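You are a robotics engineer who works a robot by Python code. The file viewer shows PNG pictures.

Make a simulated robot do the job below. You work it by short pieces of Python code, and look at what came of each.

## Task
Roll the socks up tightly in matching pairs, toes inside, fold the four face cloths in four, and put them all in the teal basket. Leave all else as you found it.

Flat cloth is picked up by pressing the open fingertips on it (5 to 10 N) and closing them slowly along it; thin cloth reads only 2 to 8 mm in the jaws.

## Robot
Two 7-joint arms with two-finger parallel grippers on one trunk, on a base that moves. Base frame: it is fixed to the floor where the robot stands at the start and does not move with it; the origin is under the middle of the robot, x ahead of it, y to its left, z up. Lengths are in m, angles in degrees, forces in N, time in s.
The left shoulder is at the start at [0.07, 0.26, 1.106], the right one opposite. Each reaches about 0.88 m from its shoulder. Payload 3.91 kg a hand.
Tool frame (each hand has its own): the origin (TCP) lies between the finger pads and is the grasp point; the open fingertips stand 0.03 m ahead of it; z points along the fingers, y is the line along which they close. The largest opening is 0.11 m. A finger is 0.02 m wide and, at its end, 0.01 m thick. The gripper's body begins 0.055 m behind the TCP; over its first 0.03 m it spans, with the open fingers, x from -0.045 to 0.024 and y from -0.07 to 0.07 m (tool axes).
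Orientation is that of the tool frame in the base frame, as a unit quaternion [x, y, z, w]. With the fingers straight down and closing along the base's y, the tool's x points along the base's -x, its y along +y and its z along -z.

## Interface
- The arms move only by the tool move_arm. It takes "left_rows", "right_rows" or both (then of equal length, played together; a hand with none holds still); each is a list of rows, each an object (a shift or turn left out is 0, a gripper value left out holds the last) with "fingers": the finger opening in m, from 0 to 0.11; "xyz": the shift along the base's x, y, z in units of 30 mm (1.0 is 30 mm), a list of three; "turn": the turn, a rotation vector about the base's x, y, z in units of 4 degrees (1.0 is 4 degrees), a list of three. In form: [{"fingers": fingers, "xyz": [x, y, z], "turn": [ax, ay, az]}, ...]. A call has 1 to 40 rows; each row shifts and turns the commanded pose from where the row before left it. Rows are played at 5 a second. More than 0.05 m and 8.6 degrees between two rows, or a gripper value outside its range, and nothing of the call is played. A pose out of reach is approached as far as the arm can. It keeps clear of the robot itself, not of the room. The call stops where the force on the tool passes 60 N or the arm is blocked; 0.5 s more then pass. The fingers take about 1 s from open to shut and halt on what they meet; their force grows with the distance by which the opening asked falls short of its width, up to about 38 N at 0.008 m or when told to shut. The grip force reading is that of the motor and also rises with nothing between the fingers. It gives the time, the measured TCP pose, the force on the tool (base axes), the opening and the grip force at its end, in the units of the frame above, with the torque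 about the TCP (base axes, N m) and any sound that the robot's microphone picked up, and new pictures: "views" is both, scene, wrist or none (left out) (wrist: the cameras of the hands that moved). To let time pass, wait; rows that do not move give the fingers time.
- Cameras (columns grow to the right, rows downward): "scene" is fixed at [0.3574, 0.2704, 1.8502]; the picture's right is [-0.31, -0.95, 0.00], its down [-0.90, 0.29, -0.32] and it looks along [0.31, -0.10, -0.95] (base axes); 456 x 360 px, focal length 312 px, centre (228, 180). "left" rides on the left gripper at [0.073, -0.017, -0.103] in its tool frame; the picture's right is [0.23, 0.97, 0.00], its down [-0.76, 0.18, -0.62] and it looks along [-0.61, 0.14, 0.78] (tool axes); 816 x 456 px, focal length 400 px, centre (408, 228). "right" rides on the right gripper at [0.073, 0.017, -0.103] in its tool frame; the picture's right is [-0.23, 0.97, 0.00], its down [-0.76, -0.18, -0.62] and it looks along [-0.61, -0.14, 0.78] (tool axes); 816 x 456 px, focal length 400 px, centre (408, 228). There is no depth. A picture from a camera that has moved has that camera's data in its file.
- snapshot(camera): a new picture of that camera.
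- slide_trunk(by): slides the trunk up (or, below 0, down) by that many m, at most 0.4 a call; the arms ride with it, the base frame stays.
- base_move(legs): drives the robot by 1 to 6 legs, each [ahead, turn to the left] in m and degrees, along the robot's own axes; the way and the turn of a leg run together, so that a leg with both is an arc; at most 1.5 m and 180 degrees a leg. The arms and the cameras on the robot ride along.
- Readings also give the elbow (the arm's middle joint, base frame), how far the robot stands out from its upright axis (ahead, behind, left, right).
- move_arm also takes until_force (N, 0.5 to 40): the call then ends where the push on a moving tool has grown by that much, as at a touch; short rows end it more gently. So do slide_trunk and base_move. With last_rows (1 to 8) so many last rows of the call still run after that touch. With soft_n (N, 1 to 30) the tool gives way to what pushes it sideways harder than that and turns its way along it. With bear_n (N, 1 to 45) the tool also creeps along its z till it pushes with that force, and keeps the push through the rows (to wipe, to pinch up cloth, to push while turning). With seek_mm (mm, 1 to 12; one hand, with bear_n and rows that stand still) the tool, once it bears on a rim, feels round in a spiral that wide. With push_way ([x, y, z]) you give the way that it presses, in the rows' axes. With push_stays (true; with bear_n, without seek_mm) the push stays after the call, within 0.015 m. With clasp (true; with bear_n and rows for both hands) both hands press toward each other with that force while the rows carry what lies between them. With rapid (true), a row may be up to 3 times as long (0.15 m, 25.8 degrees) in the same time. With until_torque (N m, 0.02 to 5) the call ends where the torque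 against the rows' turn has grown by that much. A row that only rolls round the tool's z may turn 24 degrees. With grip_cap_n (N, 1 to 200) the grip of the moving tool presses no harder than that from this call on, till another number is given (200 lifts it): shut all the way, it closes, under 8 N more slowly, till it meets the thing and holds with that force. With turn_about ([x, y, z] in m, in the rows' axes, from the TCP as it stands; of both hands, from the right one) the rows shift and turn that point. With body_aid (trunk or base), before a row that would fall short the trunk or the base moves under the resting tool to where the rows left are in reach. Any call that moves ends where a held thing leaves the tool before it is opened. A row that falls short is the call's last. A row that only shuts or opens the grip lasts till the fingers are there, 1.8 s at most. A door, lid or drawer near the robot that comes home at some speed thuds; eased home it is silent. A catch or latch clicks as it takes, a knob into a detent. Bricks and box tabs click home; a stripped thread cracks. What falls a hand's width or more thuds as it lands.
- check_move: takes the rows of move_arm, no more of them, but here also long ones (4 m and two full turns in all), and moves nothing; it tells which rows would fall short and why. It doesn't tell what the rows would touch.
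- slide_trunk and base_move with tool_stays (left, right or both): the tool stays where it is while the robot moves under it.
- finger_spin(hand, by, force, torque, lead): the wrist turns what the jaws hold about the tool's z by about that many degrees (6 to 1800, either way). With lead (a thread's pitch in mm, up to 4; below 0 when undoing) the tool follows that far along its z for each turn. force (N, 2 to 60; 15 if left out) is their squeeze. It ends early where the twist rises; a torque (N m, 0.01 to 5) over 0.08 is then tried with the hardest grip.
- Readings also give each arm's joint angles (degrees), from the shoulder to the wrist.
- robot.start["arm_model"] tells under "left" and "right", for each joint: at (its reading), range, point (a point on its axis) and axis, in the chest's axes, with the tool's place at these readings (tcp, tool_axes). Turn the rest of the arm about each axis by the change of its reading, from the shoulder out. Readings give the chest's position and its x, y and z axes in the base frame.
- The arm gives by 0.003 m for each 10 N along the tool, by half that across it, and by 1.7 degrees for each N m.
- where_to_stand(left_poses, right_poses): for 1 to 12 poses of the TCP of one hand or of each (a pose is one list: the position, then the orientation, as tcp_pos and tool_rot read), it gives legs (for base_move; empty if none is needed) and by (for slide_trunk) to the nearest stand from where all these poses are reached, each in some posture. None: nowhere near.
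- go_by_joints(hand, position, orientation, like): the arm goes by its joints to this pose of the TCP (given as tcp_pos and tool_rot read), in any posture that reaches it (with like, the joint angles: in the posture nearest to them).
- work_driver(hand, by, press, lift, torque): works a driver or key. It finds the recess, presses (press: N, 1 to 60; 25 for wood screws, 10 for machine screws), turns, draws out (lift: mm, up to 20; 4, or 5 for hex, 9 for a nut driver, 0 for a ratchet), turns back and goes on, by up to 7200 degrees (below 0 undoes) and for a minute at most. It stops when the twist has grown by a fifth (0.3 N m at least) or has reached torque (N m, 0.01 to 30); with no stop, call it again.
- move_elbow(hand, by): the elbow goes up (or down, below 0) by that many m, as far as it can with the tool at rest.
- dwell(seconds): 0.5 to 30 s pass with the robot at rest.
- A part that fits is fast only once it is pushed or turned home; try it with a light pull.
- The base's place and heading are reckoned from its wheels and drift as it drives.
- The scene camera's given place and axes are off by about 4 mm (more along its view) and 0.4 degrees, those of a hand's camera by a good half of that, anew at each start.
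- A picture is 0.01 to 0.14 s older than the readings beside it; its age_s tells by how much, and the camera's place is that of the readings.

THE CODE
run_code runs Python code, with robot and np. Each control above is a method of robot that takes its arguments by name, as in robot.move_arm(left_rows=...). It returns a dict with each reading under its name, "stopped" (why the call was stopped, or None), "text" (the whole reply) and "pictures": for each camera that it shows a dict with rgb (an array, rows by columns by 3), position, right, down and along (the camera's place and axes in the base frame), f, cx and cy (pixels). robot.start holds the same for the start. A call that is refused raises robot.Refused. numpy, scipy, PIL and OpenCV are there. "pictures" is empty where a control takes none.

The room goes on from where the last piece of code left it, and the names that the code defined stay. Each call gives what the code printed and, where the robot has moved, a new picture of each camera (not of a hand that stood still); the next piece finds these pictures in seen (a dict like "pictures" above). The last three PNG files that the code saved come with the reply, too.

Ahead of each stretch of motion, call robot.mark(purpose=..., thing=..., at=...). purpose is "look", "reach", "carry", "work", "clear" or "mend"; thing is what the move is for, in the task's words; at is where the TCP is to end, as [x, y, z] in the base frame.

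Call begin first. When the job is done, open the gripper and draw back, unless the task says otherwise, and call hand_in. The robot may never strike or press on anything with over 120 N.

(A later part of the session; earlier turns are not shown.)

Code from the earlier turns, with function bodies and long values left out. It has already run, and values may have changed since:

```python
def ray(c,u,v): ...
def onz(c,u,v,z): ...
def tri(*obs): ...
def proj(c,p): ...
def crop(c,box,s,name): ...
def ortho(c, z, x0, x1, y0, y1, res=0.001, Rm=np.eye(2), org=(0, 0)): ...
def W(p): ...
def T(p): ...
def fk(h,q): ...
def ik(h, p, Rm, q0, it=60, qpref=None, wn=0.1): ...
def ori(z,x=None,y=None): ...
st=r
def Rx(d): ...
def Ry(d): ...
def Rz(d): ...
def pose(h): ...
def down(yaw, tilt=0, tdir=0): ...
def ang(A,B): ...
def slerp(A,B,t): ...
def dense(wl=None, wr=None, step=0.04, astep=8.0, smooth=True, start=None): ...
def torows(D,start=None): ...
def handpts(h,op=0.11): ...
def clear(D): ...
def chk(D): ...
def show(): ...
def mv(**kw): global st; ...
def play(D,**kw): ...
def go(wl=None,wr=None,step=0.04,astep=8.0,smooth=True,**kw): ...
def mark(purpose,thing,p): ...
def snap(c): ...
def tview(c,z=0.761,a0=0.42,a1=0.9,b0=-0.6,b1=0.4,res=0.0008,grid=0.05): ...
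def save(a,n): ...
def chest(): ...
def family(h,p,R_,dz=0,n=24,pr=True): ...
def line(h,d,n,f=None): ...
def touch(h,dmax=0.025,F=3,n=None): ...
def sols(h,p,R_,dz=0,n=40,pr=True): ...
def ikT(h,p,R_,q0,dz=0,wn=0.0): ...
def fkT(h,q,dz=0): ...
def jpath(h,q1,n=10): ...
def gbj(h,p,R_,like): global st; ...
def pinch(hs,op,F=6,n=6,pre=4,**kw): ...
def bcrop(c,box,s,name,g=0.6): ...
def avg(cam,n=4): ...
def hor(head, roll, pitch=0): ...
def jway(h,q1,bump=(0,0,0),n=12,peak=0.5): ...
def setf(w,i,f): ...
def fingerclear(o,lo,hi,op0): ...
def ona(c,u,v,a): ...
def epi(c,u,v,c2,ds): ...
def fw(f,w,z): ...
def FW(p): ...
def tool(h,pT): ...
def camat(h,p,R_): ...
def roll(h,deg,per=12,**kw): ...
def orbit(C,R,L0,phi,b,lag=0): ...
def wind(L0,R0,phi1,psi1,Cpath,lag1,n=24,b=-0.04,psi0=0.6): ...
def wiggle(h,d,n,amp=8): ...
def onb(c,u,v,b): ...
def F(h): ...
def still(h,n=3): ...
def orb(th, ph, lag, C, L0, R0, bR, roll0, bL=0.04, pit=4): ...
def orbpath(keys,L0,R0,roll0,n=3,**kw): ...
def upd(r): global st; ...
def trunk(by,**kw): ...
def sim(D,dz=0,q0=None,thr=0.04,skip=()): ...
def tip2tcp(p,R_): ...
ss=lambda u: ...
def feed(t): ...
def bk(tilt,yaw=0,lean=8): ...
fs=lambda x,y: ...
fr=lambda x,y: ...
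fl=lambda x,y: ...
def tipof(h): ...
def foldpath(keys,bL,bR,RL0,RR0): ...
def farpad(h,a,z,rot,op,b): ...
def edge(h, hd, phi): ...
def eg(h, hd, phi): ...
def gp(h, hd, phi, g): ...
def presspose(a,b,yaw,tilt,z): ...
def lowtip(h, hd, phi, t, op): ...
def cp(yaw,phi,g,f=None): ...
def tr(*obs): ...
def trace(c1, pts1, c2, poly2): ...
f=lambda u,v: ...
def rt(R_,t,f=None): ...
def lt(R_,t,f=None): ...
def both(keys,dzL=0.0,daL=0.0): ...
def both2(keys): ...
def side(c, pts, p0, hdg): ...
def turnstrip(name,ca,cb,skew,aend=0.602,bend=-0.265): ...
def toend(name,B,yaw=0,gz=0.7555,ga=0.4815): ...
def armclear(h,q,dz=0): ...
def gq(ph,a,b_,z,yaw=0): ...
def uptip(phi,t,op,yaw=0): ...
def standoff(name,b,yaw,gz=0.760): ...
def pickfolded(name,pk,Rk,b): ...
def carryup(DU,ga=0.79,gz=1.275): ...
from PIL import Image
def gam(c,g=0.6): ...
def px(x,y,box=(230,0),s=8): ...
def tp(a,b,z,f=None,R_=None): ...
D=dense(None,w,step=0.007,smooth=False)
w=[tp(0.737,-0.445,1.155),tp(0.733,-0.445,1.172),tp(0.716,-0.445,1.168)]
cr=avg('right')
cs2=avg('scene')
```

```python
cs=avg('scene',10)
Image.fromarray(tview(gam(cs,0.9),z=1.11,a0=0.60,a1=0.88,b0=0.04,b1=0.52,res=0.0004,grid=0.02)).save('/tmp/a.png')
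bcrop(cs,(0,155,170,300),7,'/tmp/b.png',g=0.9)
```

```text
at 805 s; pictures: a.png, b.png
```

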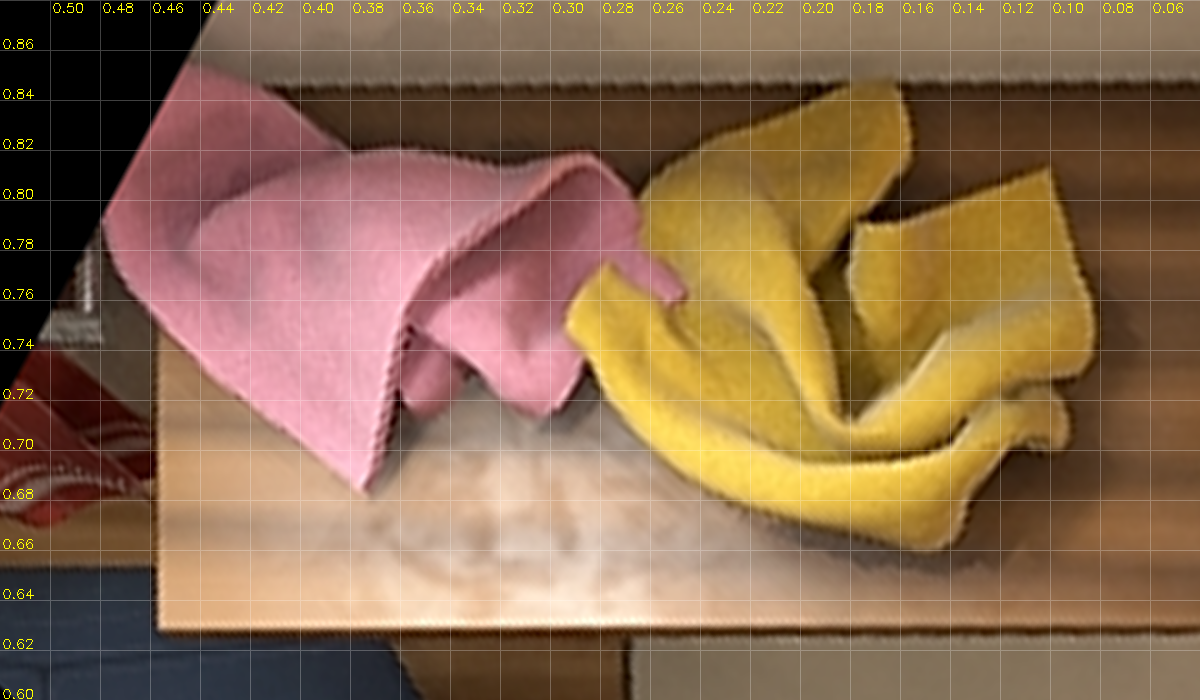

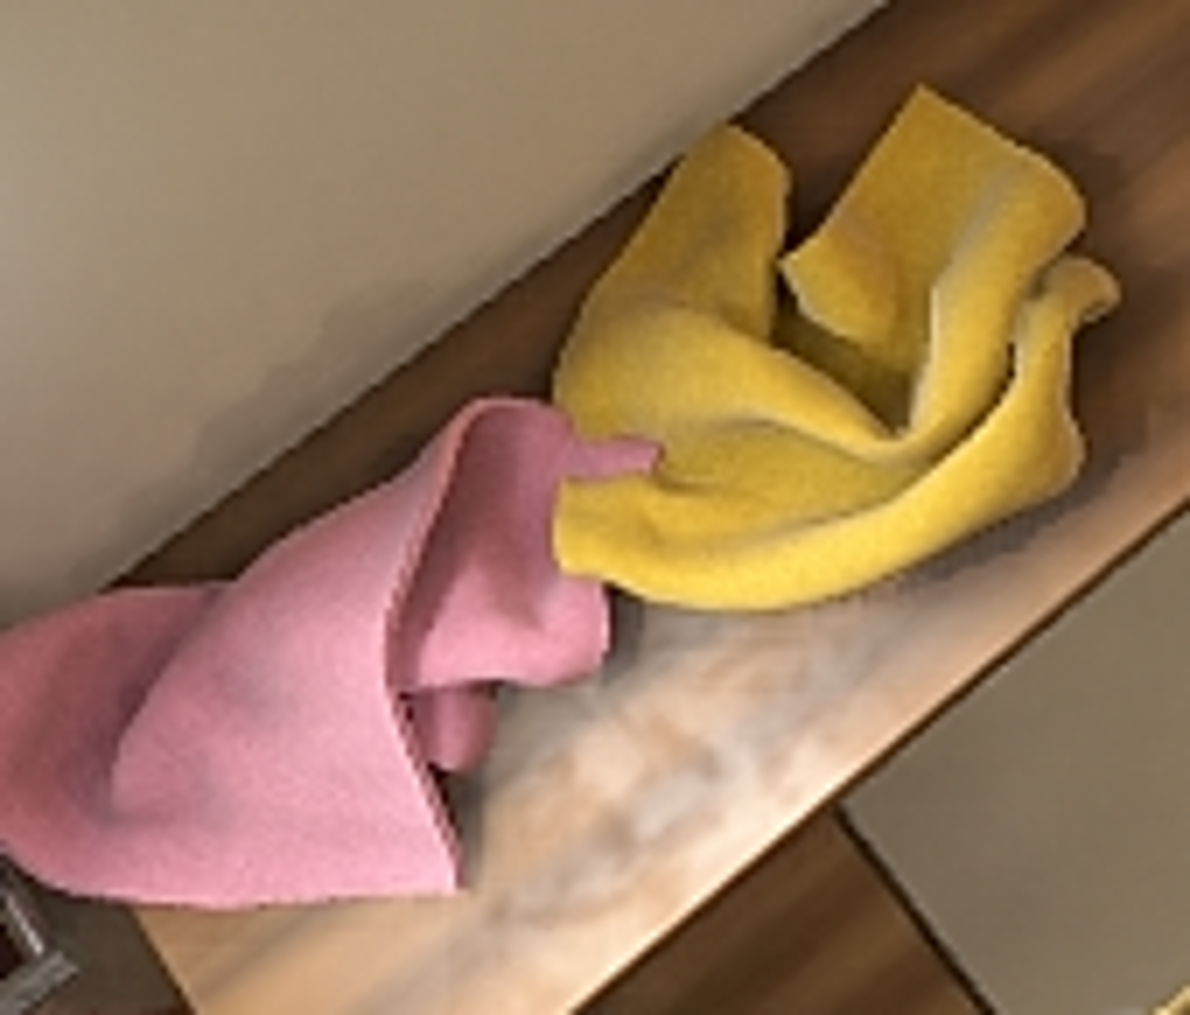

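```python
cY=np.array([0.787,0.116,1.1042])
p,R_=pose('left')
def trial(RA,via,RLy,RLf):
    pA=tip2tcp(cY,RA)
    wl=[((0.52,0.08,1.19),via[0],0.03),((0.63,0.08,1.24),via[1],0.03),(pA-0.05*RA[:,2]+[0,0,0.015],RA,0.03),(pA+[0,0,0.001],RA,0.03)]
    D=dense(wl,None,step=0.03);print('rows',len(D['left']),clear(D));o=sim(D);print(robot.check_move(**torows(D))['text'][:300] if len(D['left'])<=40 else '')
    w2=[(pA+[-0.01,0,0.06],RA,None),lt(slerp(RA,RLy,0.4),(0.72,0.08,1.30)),lt(slerp(RA,RLy,0.8),(0.58,0.04,1.385)),lt(RLy,(0.475,0.02,1.365))]
    D2=dense(w2,None,step=0.03,start={'left':wl[-1]});o=sim(D2,q0=o)
    w3=[lt(RLf,(0.455,-0.02,1.215))]
    D3=dense(w3,None,step=0.02,start={'left':w2[-1]});o=sim(D3,q0=o)
    w4=[lt(Ry(-r_)@RLf,(a,-0.017,z+0.25)) for a,z,r_ in [(0.475,0.915,0),(0.6,0.84,5),(0.71,0.832,12),(0.6,0.853,16),(0.55,0.79,25)]]
    D4=dense(w4,None,step=0.02,start={'left':w3[-1]});o=sim(D4,q0=o,thr=-9)
print('--- camera near robot')
RA=down(-125,-30,-125)
trial(RA,[slerp(R_,RA,0.3),slerp(R_,RA,0.7)],down(-158,-15,-158),down(-90,38,-90))
print('--- camera near wall')
RA=down(55,32,55)
trial(RA,[down(-150,35,-90),down(130,15,20)],down(25,25,25),down(90,-38,90))
```

```text
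--- camera near robot
rows 16 {('left', 'wall'): (0.009, 15)}
left q [  96.  -23. -147.   21.  -76.   27. -168.] el [0.47 0.09 1.36] err 0.0008 margin 0 {'shelf': (-0.01, 15), 'wall': (0.01, 15)}
every row is in reach
left q [ 143.    2.  -94.  107.  -82.   38. -144.] el [0.36 0.23 1.66] err 0.0 margin 0 {'shelf': (0.014, 0), 'wall': (0.013, 0)}
left q [103.  26. -83. 129. -56.   6. -70.] el [0.47 0.39 1.43] err 0.0 margin 4 {}
left q [  80.   28.  -98.  120.  -39.  -31. -115.] el [0.47 0.4  1.29] err 0.0 margin 16 {}
--- camera near wall
rows 30 {('left', 'wall'): (0.011, 29)}
left q [ 113.  -23. -147.  133.  -84.  -58. -172.] el [0.45 0.08 1.46] err 0.2253 margin 0 {'shelf': (0.032, 28)}
left hand would fall short: row 12, 13, 14, 15, 16, 17, 18, 19, 20, 21, 22, 23, 24, 25, 26, 27, 28, 29, 30 (row 12: joint 3, 7 at its end (1 is at the shoulder); short by 0.01 m and 8.0 degrees; another posture of the arm reaches the last pose; with body_aid the robot looks for a place from which th
left q [ 142.  -23. -147.  144.  -84.  -94. -172.] el [0.36 0.08 1.6 ] err 0.2215 margin 0 {'shelf': (0.035, 0)}
left q [ 112.  -23. -147.  144.  -84. -104. -147.] el [0.46 0.08 1.46] err 0.1237 margin 0 {}
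left q [ 103.  -23. -147.  138.  -84.  -84. -172.] el [0.47 0.08 1.4 ] err 0.1531 margin 0 {}
at 805 s; pictures: scene
```

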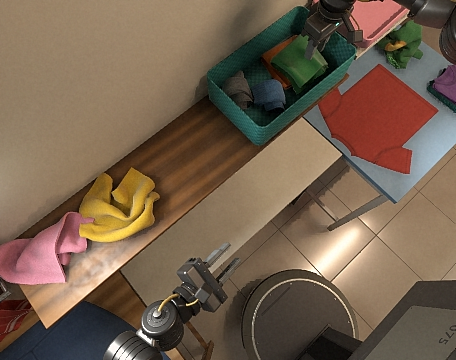

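```python
def tipR(t,R_,f=None): # lowest finger edge when the fingers lean toward -x
    return (np.array(t,float)-R_@np.array([0.01,0,0.03]),R_,f)
cY=np.array([0.787,0.117,1.1042])
RA=down(-126,-40,-126);print(RA.round(2))
p,R_=pose('right')
pA=tipR(cY,RA)[0]
wr=[((0.71,-0.42,1.255),slerp(R_,RA,0.1),0.03),((0.70,-0.28,1.30),slerp(R_,RA,0.5),0.03),((0.71,-0.08,1.27),slerp(R_,RA,0.9),0.03),(pA-0.035*RA[:,2]+[0,0,0.03],RA,0.03),(pA+[0,0,0.022],RA,0.03)]
D=dense(None,wr,step=0.032);chk(D);o=sim(D)
D1=dense(None,[(pA,RA,0.03)],start={'right':wr[-1]});print(clear(D1));o=sim(D1,q0=o)
for RRy in (down(-25,-42,-25),down(-40,-40,-40)):
    w2=[(pA+[-0.01,0,0.06],RA,None),tipR((0.73,0.06,1.30),slerp(RA,RRy,0.3)),tipR((0.59,-0.04,1.39),slerp(RA,RRy,0.7)),tipR((0.475,-0.13,1.365),RRy)]
    D2=dense(None,w2,step=0.03,start={'right':(pA,RA)});o2=sim(D2,q0=o)
    D3=dense(None,[rt(eg('right',52,90),(0.455,-0.215,1.215))],step=0.02,start={'right':w2[-1]});sim(D3,q0=o2)
RLg=Rz(-15)@down(-90,110,-90)
DL=dense([lt(RLg,(0.48,0.03,1.15)),lt(RLg,(0.459,-0.10,1.179)),lt(down(-90,55,-90),(0.455,-0.02,1.21))],None,step=0.02);sim(DL);chk(DL)
```

```text
[[-0.45 -0.81  0.38]
 [-0.62  0.59  0.52]
 [-0.64  0.   -0.77]]
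rows 20 clear {('right', 'wall'): (0.01, 19)} | every row is in reach
right q [  97.   -9. -110.   46.  -38.   14.  104.] el [ 0.5  -0.19  1.39] err 0.0 margin 5 {'wall': (0.01, 19), 'shelf': (0.018, 19)}
{('right', 'wall'): (0.01, 0)}
right q [  95.   -9. -111.   45.  -36.   13.  103.] el [ 0.5  -0.18  1.37] err 0.0 margin 14 {'shelf': (-0.004, 0), 'wall': (0.01, 0)}
right q [ 141.   19. -133.   94.  -30.   88.   37.] el [ 0.38 -0.37  1.62] err 0.0 margin 14 {'shelf': (0.024, 0), 'wall': (0.014, 0)}
right q [ 125.   69. -125.  131.  -30.   29.   77.] el [ 0.27 -0.62  1.43] err 0.0 margin 13 {}
right q [ 137.   28. -119.   99.  -43.   76.   47.] el [ 0.38 -0.43  1.6 ] err 0.0 margin 15 {'shelf': (0.024, 0), 'wall': (0.014, 0)}
right q [ 119.   70. -116.  131.  -34.   29.   77.] el [ 0.27 -0.62  1.42] err 0.0 margin 13 {}
left q [ 95.  37. -88. 133. -36.  -1. -82.] el [0.45 0.45 1.38] err 0.0 margin 11 {'shelf': (0.033, 6)}
rows 21 clear {} | every row is in reach
at 805 s; pictures: scene
```

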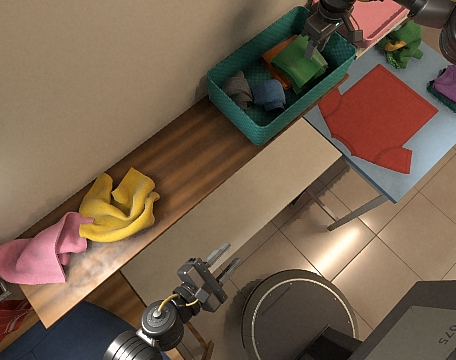

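```python
mark('reach','yellow face cloth',pA)
play(D);show()
cr=avg('right');bcrop(cr,(200,0,616,330),2.4,'/tmp/b.png',0.7)
Image.fromarray(tview(gam(cr,0.8),1.1045,0.73,0.86,0.05,0.19,0.00016,0.01)).save('/tmp/a.png')
```

```text
> ["right joints allow a turn about the tool's z of: [160.0, -310.0]"]
left p [0.4856 0.0752 1.1021] z [ 0.09 -0.93 -0.37] x [-0.41 -0.37  0.83] op 0.0347 gf 0.2 F [-0.3 -1.5  0.7] q [68.9, 52.5, -95.1, 123.4, -14.3, 5.0, -143.2] el [0.37 0.53 1.26]
right p [0.78   0.1072 1.1559] z [ 0.38  0.52 -0.77] x [-0.45 -0.62 -0.64] op 0.0309 gf 0.1 F [ 0.1 -1.  -0.1] q [97.3, -8.9, -111.5, 46.2, -36.7, 14.7, 104.9] el [ 0.5  -0.18  1.39]
t 809.4 chest z 1.353 stopped None []
at 809 s; pictures: scene, right, b.png, a.png
```

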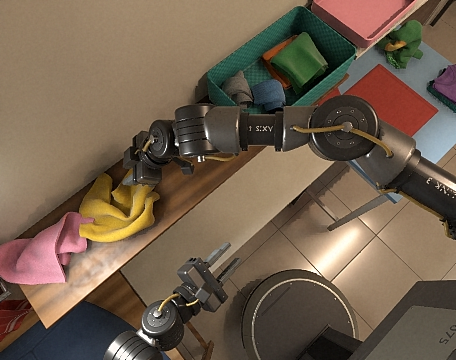

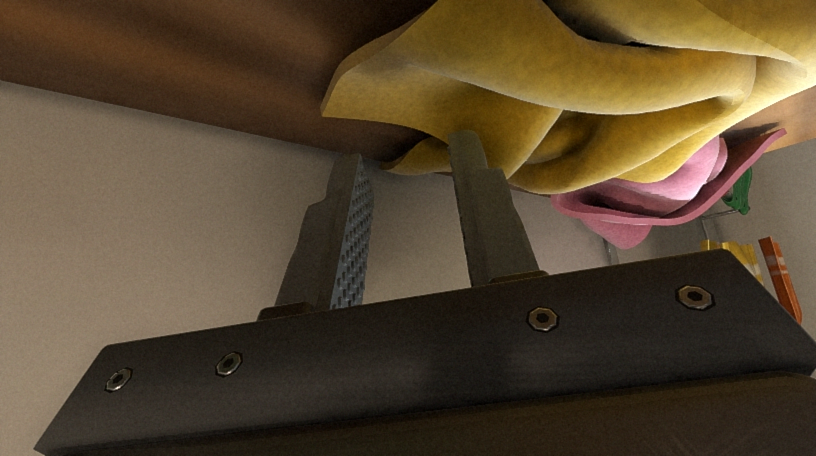

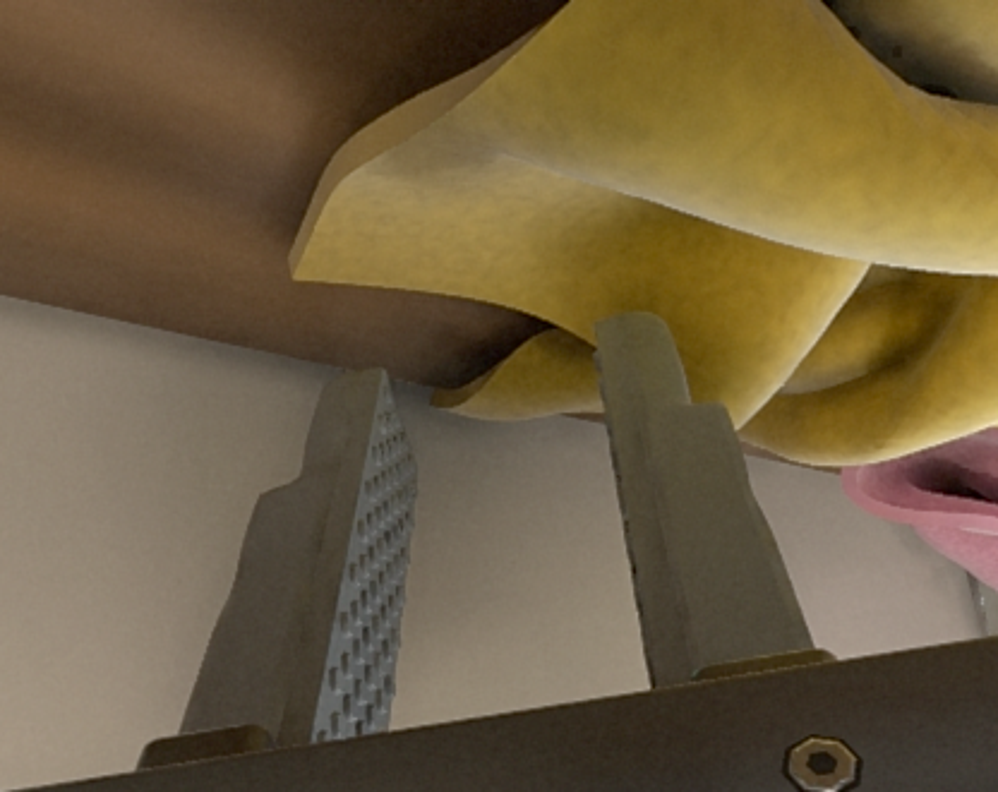

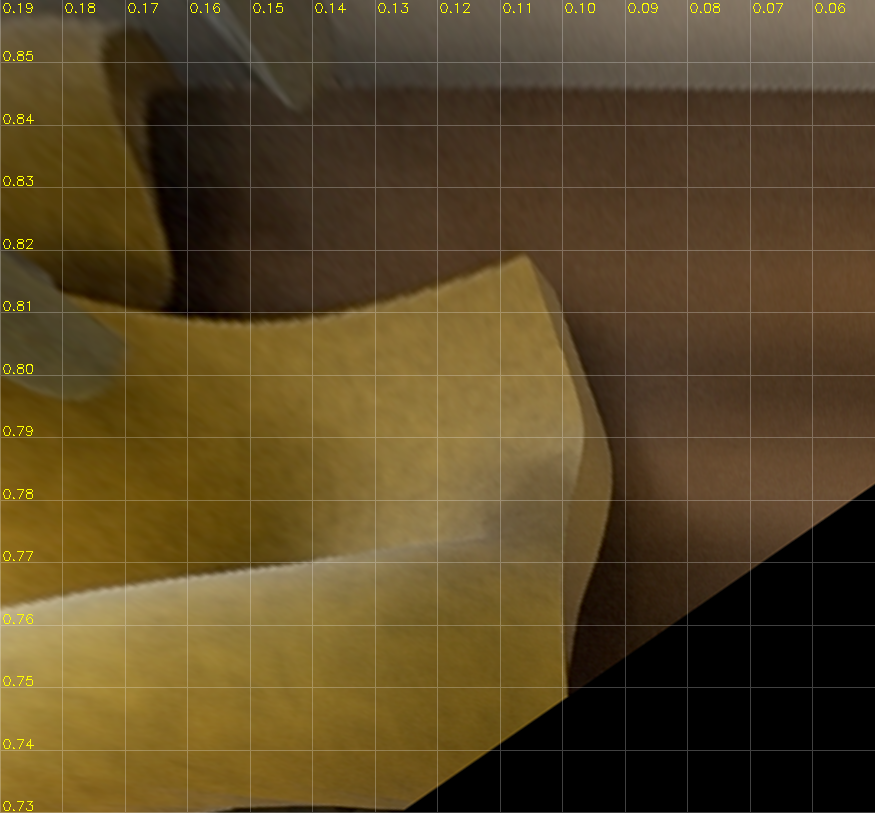

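```python
RA=down(-131,-42,-131)
cY=np.array([0.7935,0.119,1.1042]);pA=tipR(cY,RA)[0]
D=dense(None,[(pA+[0,0,0.010],RA,0.030),(pA+[0,0,0.001],RA,0.030)],step=0.006,astep=3);print(clear(D));sim(D)
if clear(D).get(('right','wall'),(1,))[0]>0.006:
    play(D);show()
    cr=avg('right');bcrop(cr,(200,0,616,330),2.4,'/tmp/b.png',0.7)
```

```text
{('right', 'wall'): (0.01, 0)}
right q [  94.   -9. -111.   47.  -35.    8.  108.] el [ 0.5  -0.19  1.37] err 0.0 margin 14 {'shelf': (-0.003, 3), 'wall': (0.01, 0)}
  > ["right joints allow a turn about the tool's z of: [160.0, -310.0]"]
left p [0.4859 0.0759 1.1019] z [ 0.09 -0.93 -0.37] x [-0.41 -0.37  0.83] op 0.0347 gf 0.0 F [-0.3 -1.5  0.4] q [68.9, 52.5, -95.1, 123.4, -14.3, 5.0, -143.2] el [0.37 0.53 1.26]
right p [0.7859 0.1106 1.1339] z [ 0.44  0.5  -0.75] x [-0.49 -0.56 -0.66] op 0.0299 gf 0.0 F [-0.  -1.1  0. ] q [94.4, -9.0, -110.4, 46.7, -35.6, 7.8, 107.4] el [ 0.5  -0.18  1.37]
t 811.1 chest z 1.3529 stopped None []
at 811 s; pictures: scene, right, b.png
```

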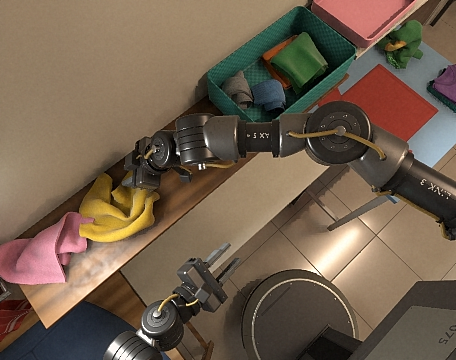

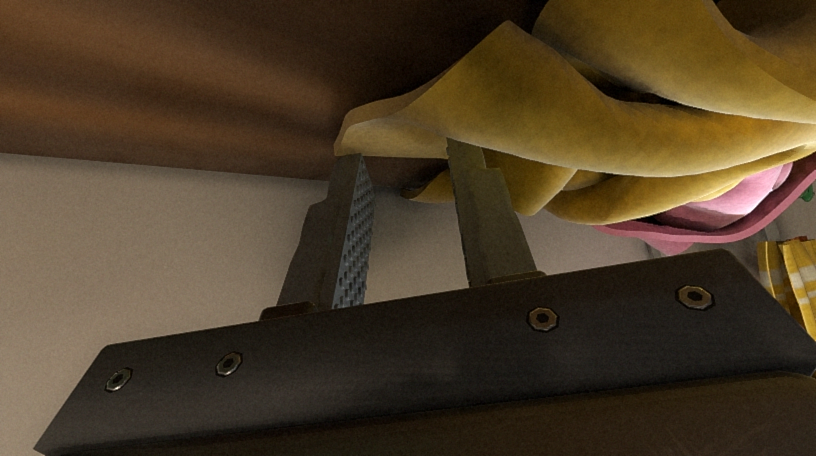

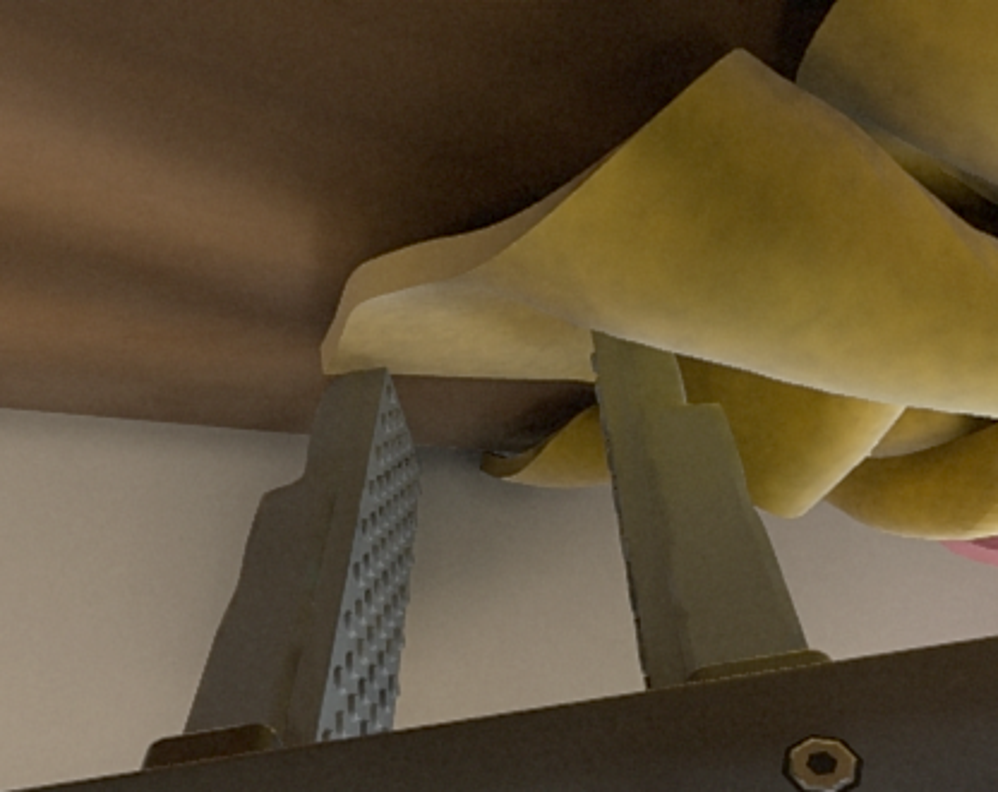

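```python
mark('work','yellow face cloth',pA)
mv(right_rows=[{'fingers':0.03}]*4,bear_n=7,push_way=[0,0,-1]);show()
p,R_=pose('right');print(p+R_@np.array([0.01,0,0.03]))
cr=avg('right');bcrop(cr,(300,80,520,220),4.5,'/tmp/b.png',0.7)
```

```text
> ["right joints allow a turn about the tool's z of: [160.0, -310.0]"]
left p [0.4851 0.0758 1.1021] z [ 0.09 -0.93 -0.37] x [-0.41 -0.37  0.83] op 0.0347 gf 0.1 F [-0.2 -1.2  0.6] q [68.9, 52.5, -95.1, 123.4, -14.3, 5.0, -143.2] el [0.37 0.53 1.26]
right p [0.7856 0.1104 1.1318] z [ 0.44  0.5  -0.74] x [-0.49 -0.56 -0.67] op 0.0296 gf 0.1 F [-0.5 -1.4  6.2] q [94.0, -8.9, -110.3, 46.7, -35.1, 7.5, 107.2] el [ 0.5  -0.18  1.37]
t 812.1 chest z 1.353 stopped None []
[0.7941 0.1199 1.1028]
at 812 s; pictures: scene, b.png
```

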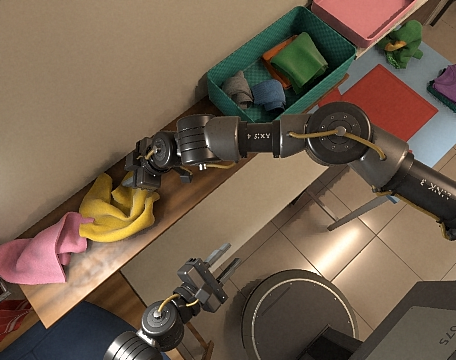

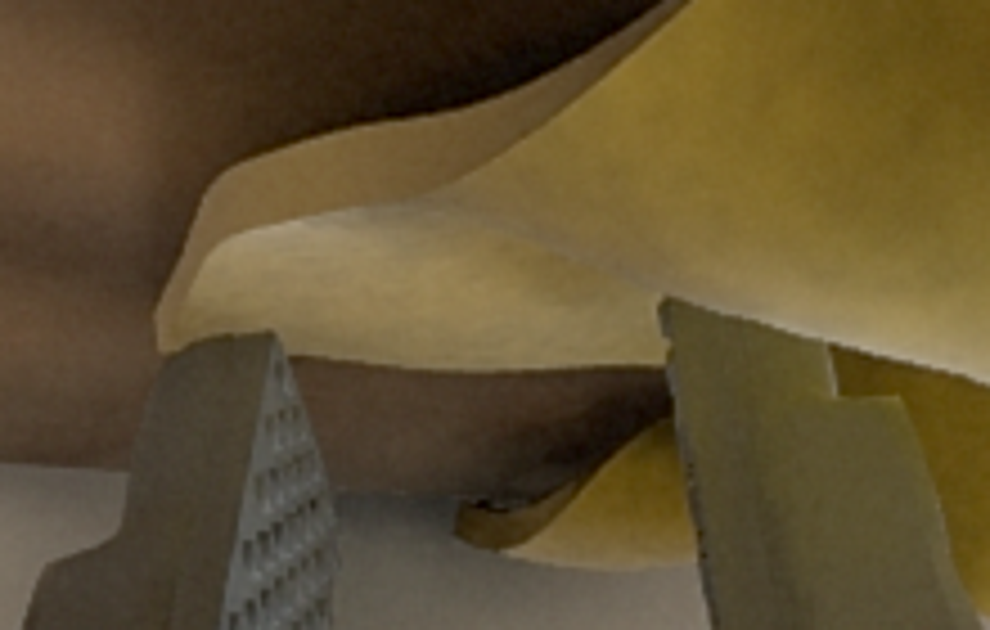

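```python
pinch(('right',),0.030,F=7,n=5,pre=0);show()
cr=avg('right');bcrop(cr,(300,60,520,220),4.5,'/tmp/b.png',0.7)
```

```text
> ["right joints allow a turn about the tool's z of: [160.0, -310.0]"]
left p [0.485  0.076  1.1023] z [ 0.09 -0.93 -0.37] x [-0.41 -0.37  0.83] op 0.0347 gf 0.1 F [-0.3 -1.3  0.6] q [68.9, 52.5, -95.1, 123.4, -14.3, 5.0, -143.2] el [0.37 0.53 1.26]
right p [0.7856 0.1104 1.1317] z [ 0.44  0.51 -0.74] x [-0.49 -0.56 -0.67] op 0.0034 gf 38.0 F [-0.2  0.2  6.4] q [93.8, -8.6, -110.1, 46.9, -35.0, 7.2, 107.1] el [ 0.5  -0.19  1.37]
t 814.5 chest z 1.3529 stopped None []
at 815 s; pictures: scene, right, b.png
```

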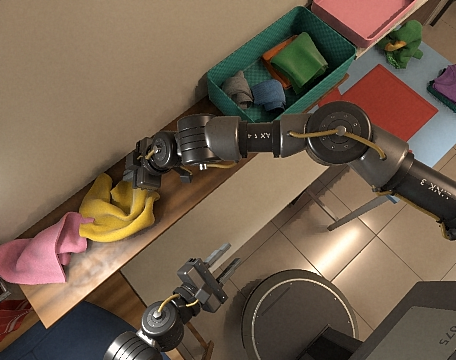

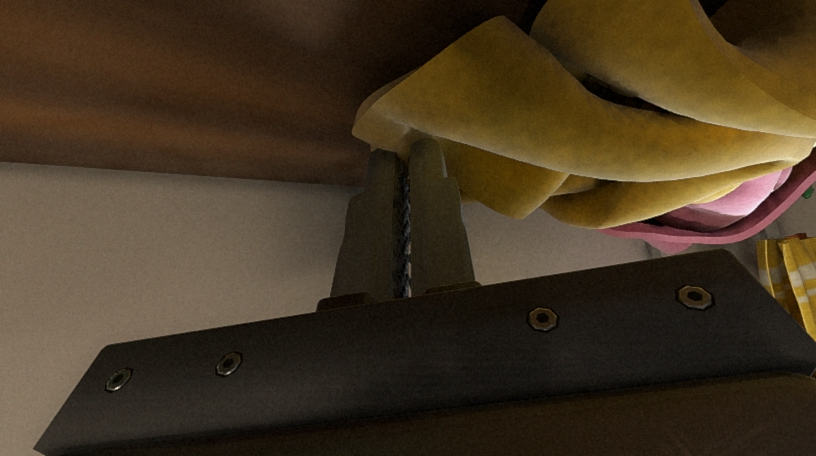

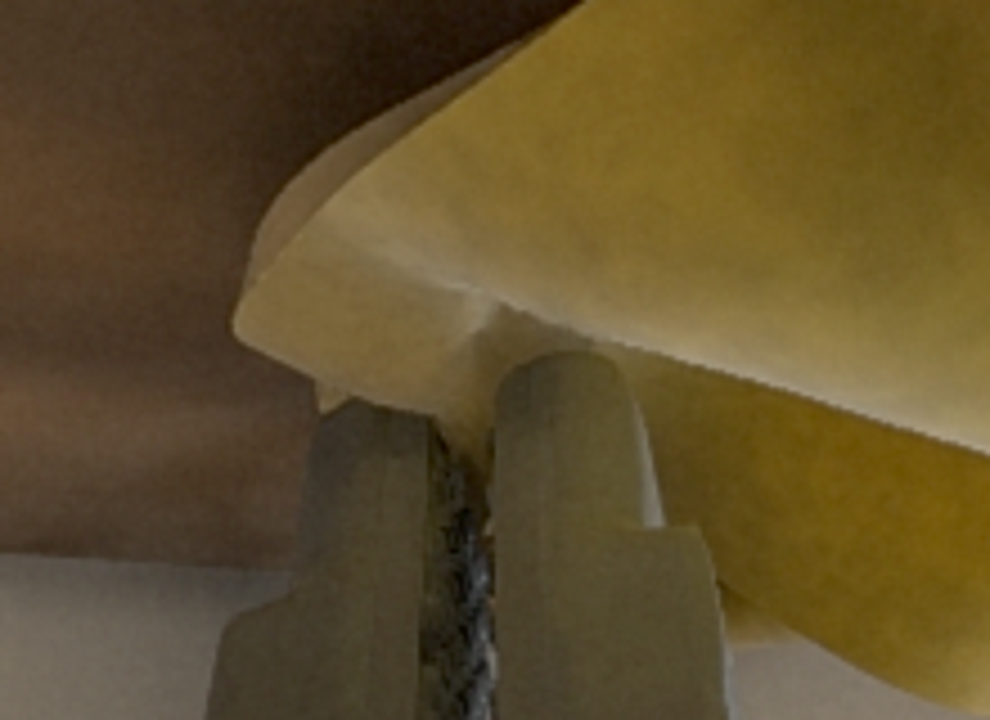

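```python
p,R_=pose('right');RRy=down(-30,-42,-30)
wr=[(p+[-0.012,-0.003,0.06],RA,None),tipR((0.745,0.085,1.31),slerp(RA,RRy,0.3)),tipR((0.68,-0.01,1.41),slerp(RA,RRy,0.6)),tipR((0.56,-0.10,1.41),slerp(RA,RRy,0.88)),tipR((0.475,-0.13,1.365),RRy)]
RLw=Rz(-8)@down(-90,108,-90);pl,Rl=pose('left')
wl=[(None,None,None),(pl+[0,0.005,0.005],slerp(Rl,RLw,0.2),0.05),(pl+[0.003,0.01,0.012],slerp(Rl,RLw,0.5),0.05),((0.495,0.075,1.125),slerp(Rl,RLw,0.8),0.05),((0.50,0.06,1.135),RLw,0.05)]
D=dense(wl,wr,step=0.026,astep=6);chk(D);sim(D)
```

```text
rows 24 clear {('right', 'wall'): (0.015, 0)} | every row is in reach
left q [  50.   43.  -84.  102.    9.   48. -119.] el [0.36 0.48 1.16] err 0.0 margin 21 {}
right q [ 141.   22. -132.   96.  -24.   85.   47.] el [ 0.37 -0.39  1.62] err 0.0 margin 15 {'shelf': (0.019, 0), 'wall': (0.015, 0)}
at 815 s; pictures: scene
```

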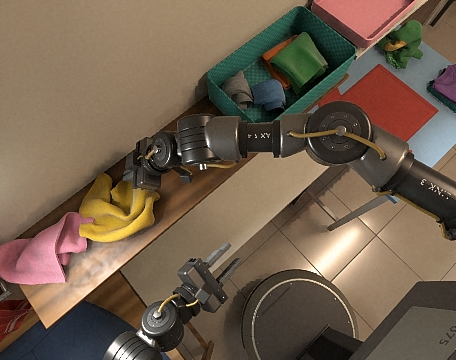

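```python
mark('carry','yellow face cloth',wr[-1][0])
play(D);upd(robot.dwell(seconds=1.5));show()
cl=snap('left');cr=snap('right')
bcrop(cr,(150,0,650,330),2.2,'/tmp/r.png',0.6);bcrop(cl,(150,0,650,330),2.2,'/tmp/l.png',0.8)
```

```text
> ["left joints allow a turn about the tool's z of: [60.0, -320.0]", "right joints allow a turn about the tool's z of: [160.0, -240.0]"]
  > ['trunk travel left (down, up): [-0.863, 0.077]']
left p [0.5007 0.0601 1.1348] z [-0.13 -0.94  0.31] x [0.04 0.3  0.95] op 0.0496 gf 0.0 F [-0.2 -1.4  0.5] q [49.2, 43.2, -83.3, 102.2, 7.6, 47.8, -119.6] el [0.36 0.49 1.16]
right p [ 0.4863 -0.1367  1.3893] z [-0.57  0.33 -0.75] x [ 0.65 -0.37 -0.66] op 0.0031 gf 37.7 F [ 0.3 -0.7 -0.6] q [140.5, 21.8, -130.9, 96.3, -27.9, 83.5, 44.1] el [ 0.37 -0.39  1.62]
t 821.5 chest z 1.3529 stopped None []
at 822 s; pictures: scene, right, left, r.png, l.png
```

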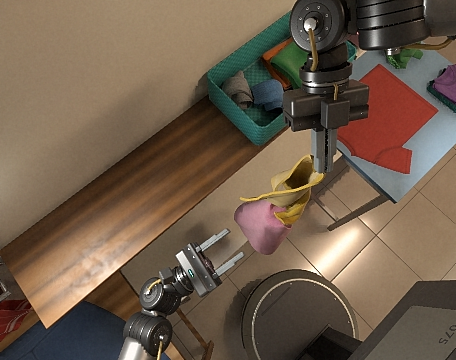

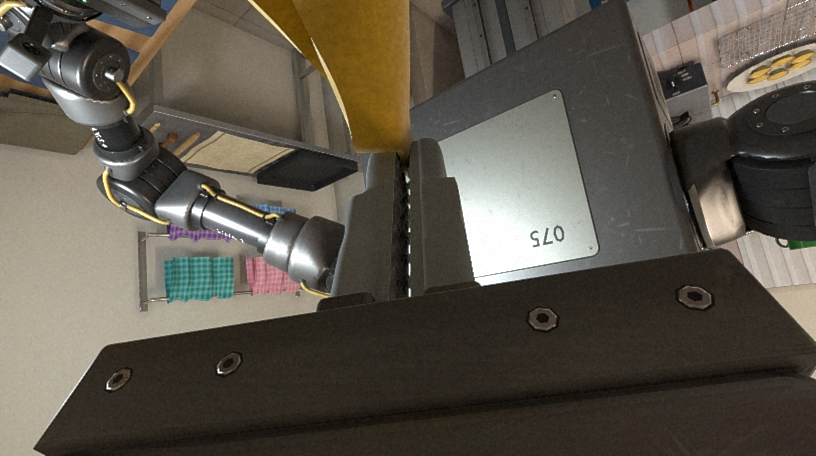

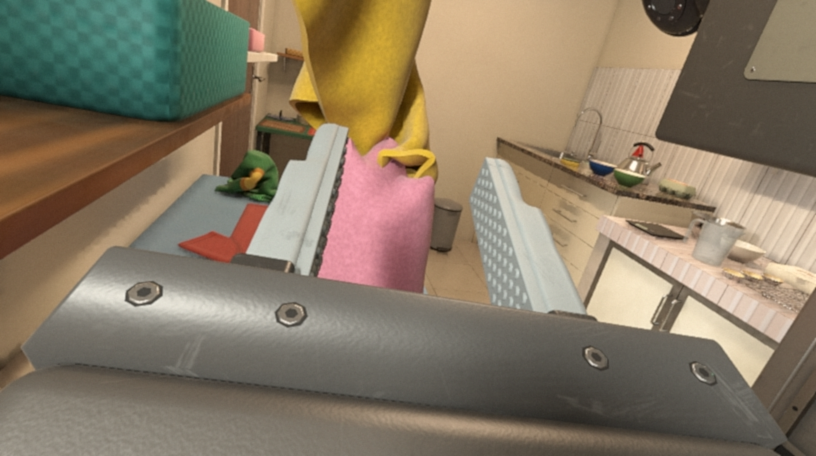

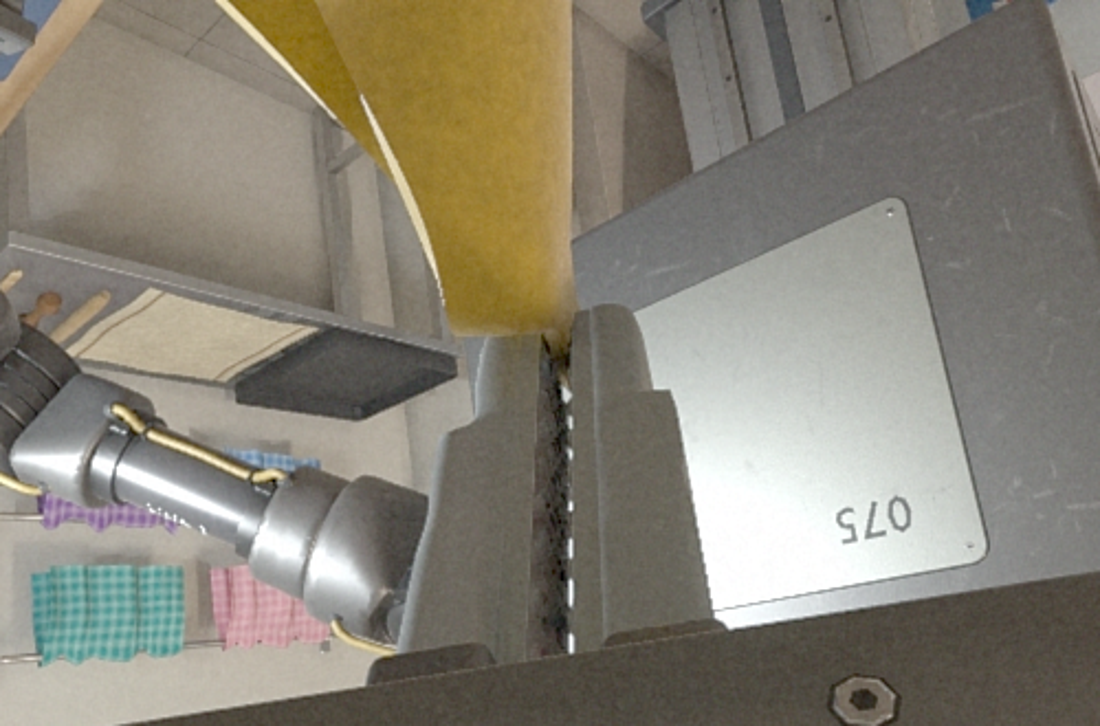

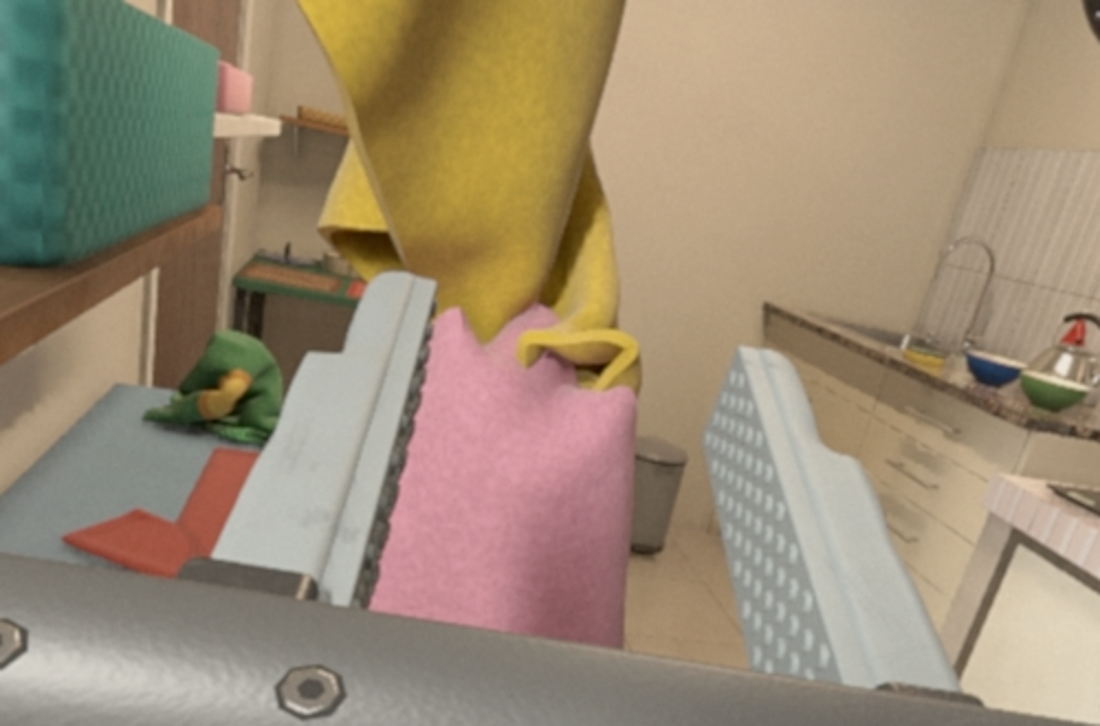

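```python
cl=snap('left');cs=snap('scene')
bcrop(cl,(280,60,460,230),6,'/tmp/l.png',0.9);bcrop(cs,(225,140,345,270),8,'/tmp/s.png',0.8)
for uv,b in [((370,150),-0.12),((400,158),-0.11),((430,178),-0.11),((380,290),-0.11),((292,100),-0.16)]:print(uv,onb(cl,*uv,b).round(3))
```

```text
(370, 150) [ 0.488 -0.12   1.12 ]
(400, 158) [ 0.467 -0.11   1.119]
(430, 178) [ 0.441 -0.11   1.108]
(380, 290) [ 0.461 -0.11   1.008]
(292, 100) [ 0.549 -0.16   1.14 ]
at 824 s; pictures: l.png, s.png
```

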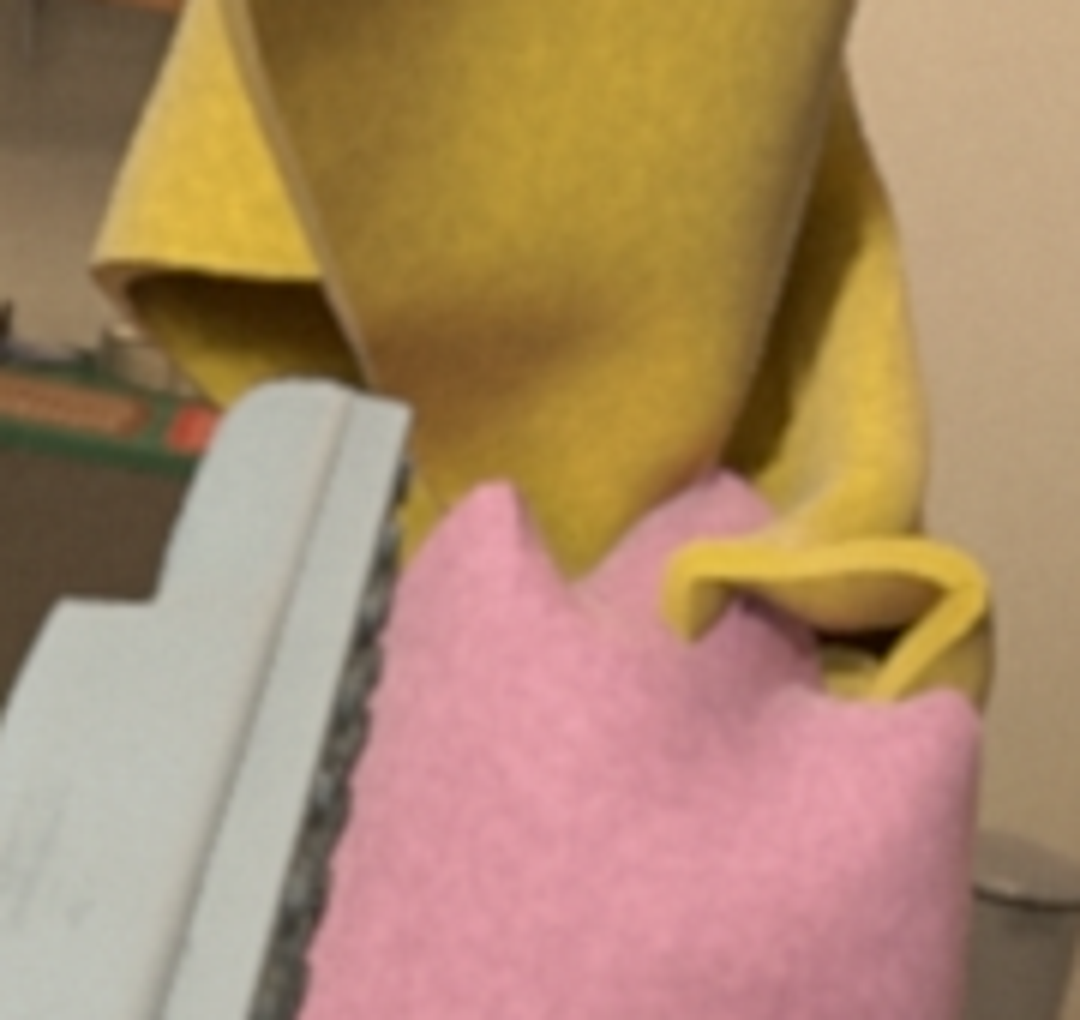

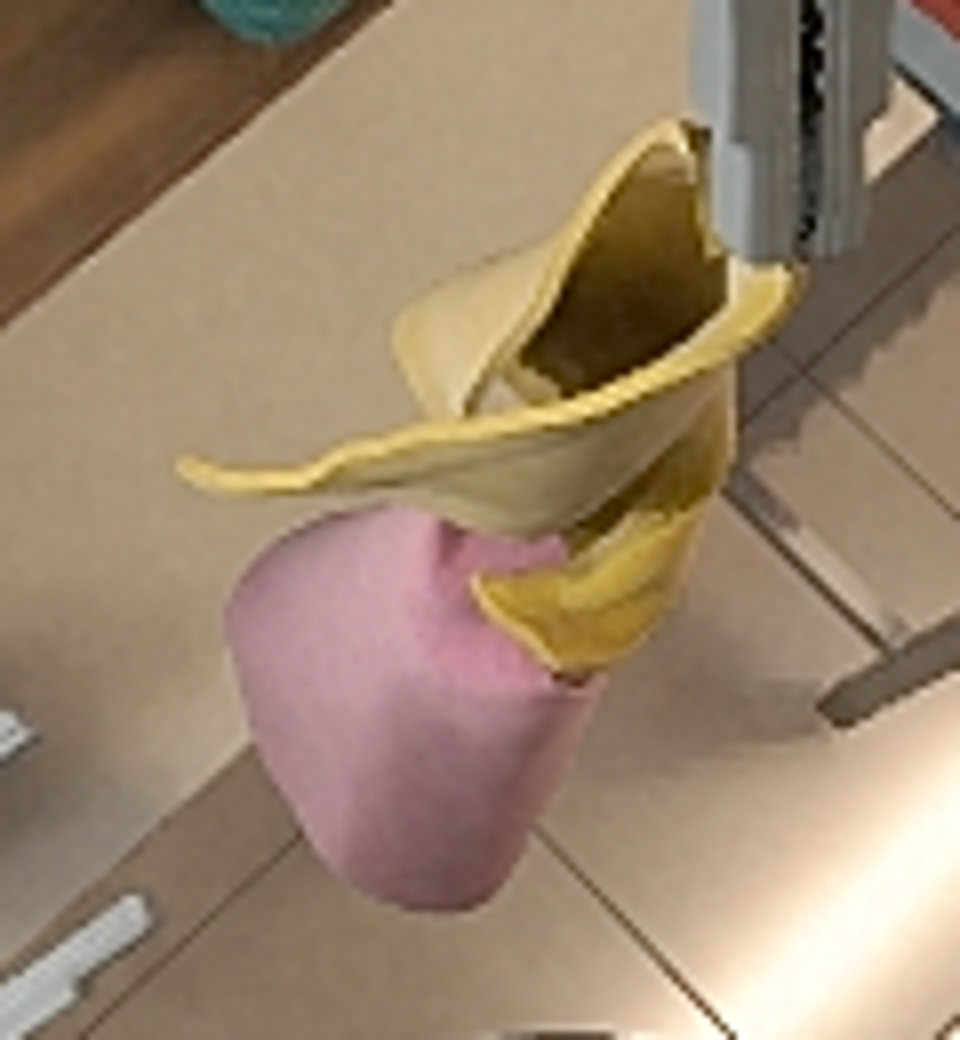

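```python
RLp=down(-90,84,-90)
wr=[tipR((0.548,-0.13,1.37),RRy)]
wl=[((0.54,0.075,1.03),RLp,0.08)]
D=dense(wl,wr,step=0.011,astep=4);chk(D);sim(D)
mark('mend','pink face cloth',(0.545,-0.09,1.03))
play(D);upd(robot.dwell(seconds=1.0));show()
cl=snap('left');cs=snap('scene')
bcrop(cl,(200,0,600,330),2.8,'/tmp/l.png',0.9);bcrop(cs,(205,120,325,250),8,'/tmp/s.png',0.8)
```

```text
rows 11 clear {('left', 'shelf'): (0.025, 8)} | every row is in reach
left q [  56.   44.  -93.   96.   -3.   35. -128.] el [0.37 0.49 1.19] err 0.0 margin 42 {'shelf': (0.025, 8)}
right q [ 137.   13. -140.   77.  -23.   95.   38.] el [ 0.4  -0.34  1.61] err 0.0 margin 7 {}
  > ["left joints allow a turn about the tool's z of: [50.0, -330.0]", "right joints allow a turn about the tool's z of: [130.0, -270.0]"]
  > ['trunk travel left (down, up): [-0.863, 0.077]']
left p [0.5399 0.0755 1.0304] z [ 0.   -0.99 -0.1 ] x [ 0.   -0.1   0.99] op 0.0796 gf 0.0 F [-0.2 -1.5  0.9] q [56.6, 43.8, -94.0, 95.7, -2.2, 34.7, -127.2] el [0.37 0.49 1.19]
right p [ 0.559  -0.1357  1.3993] z [-0.58  0.34 -0.74] x [ 0.64 -0.37 -0.67] op 0.0031 gf 38.2 F [-0.  -0.5 -0.6] q [136.8, 12.7, -139.9, 76.7, -24.0, 95.3, 38.2] el [ 0.4  -0.34  1.61]
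t 830.9 chest z 1.3524 stopped None []
at 831 s; pictures: scene, right, left, l.png, s.png
```

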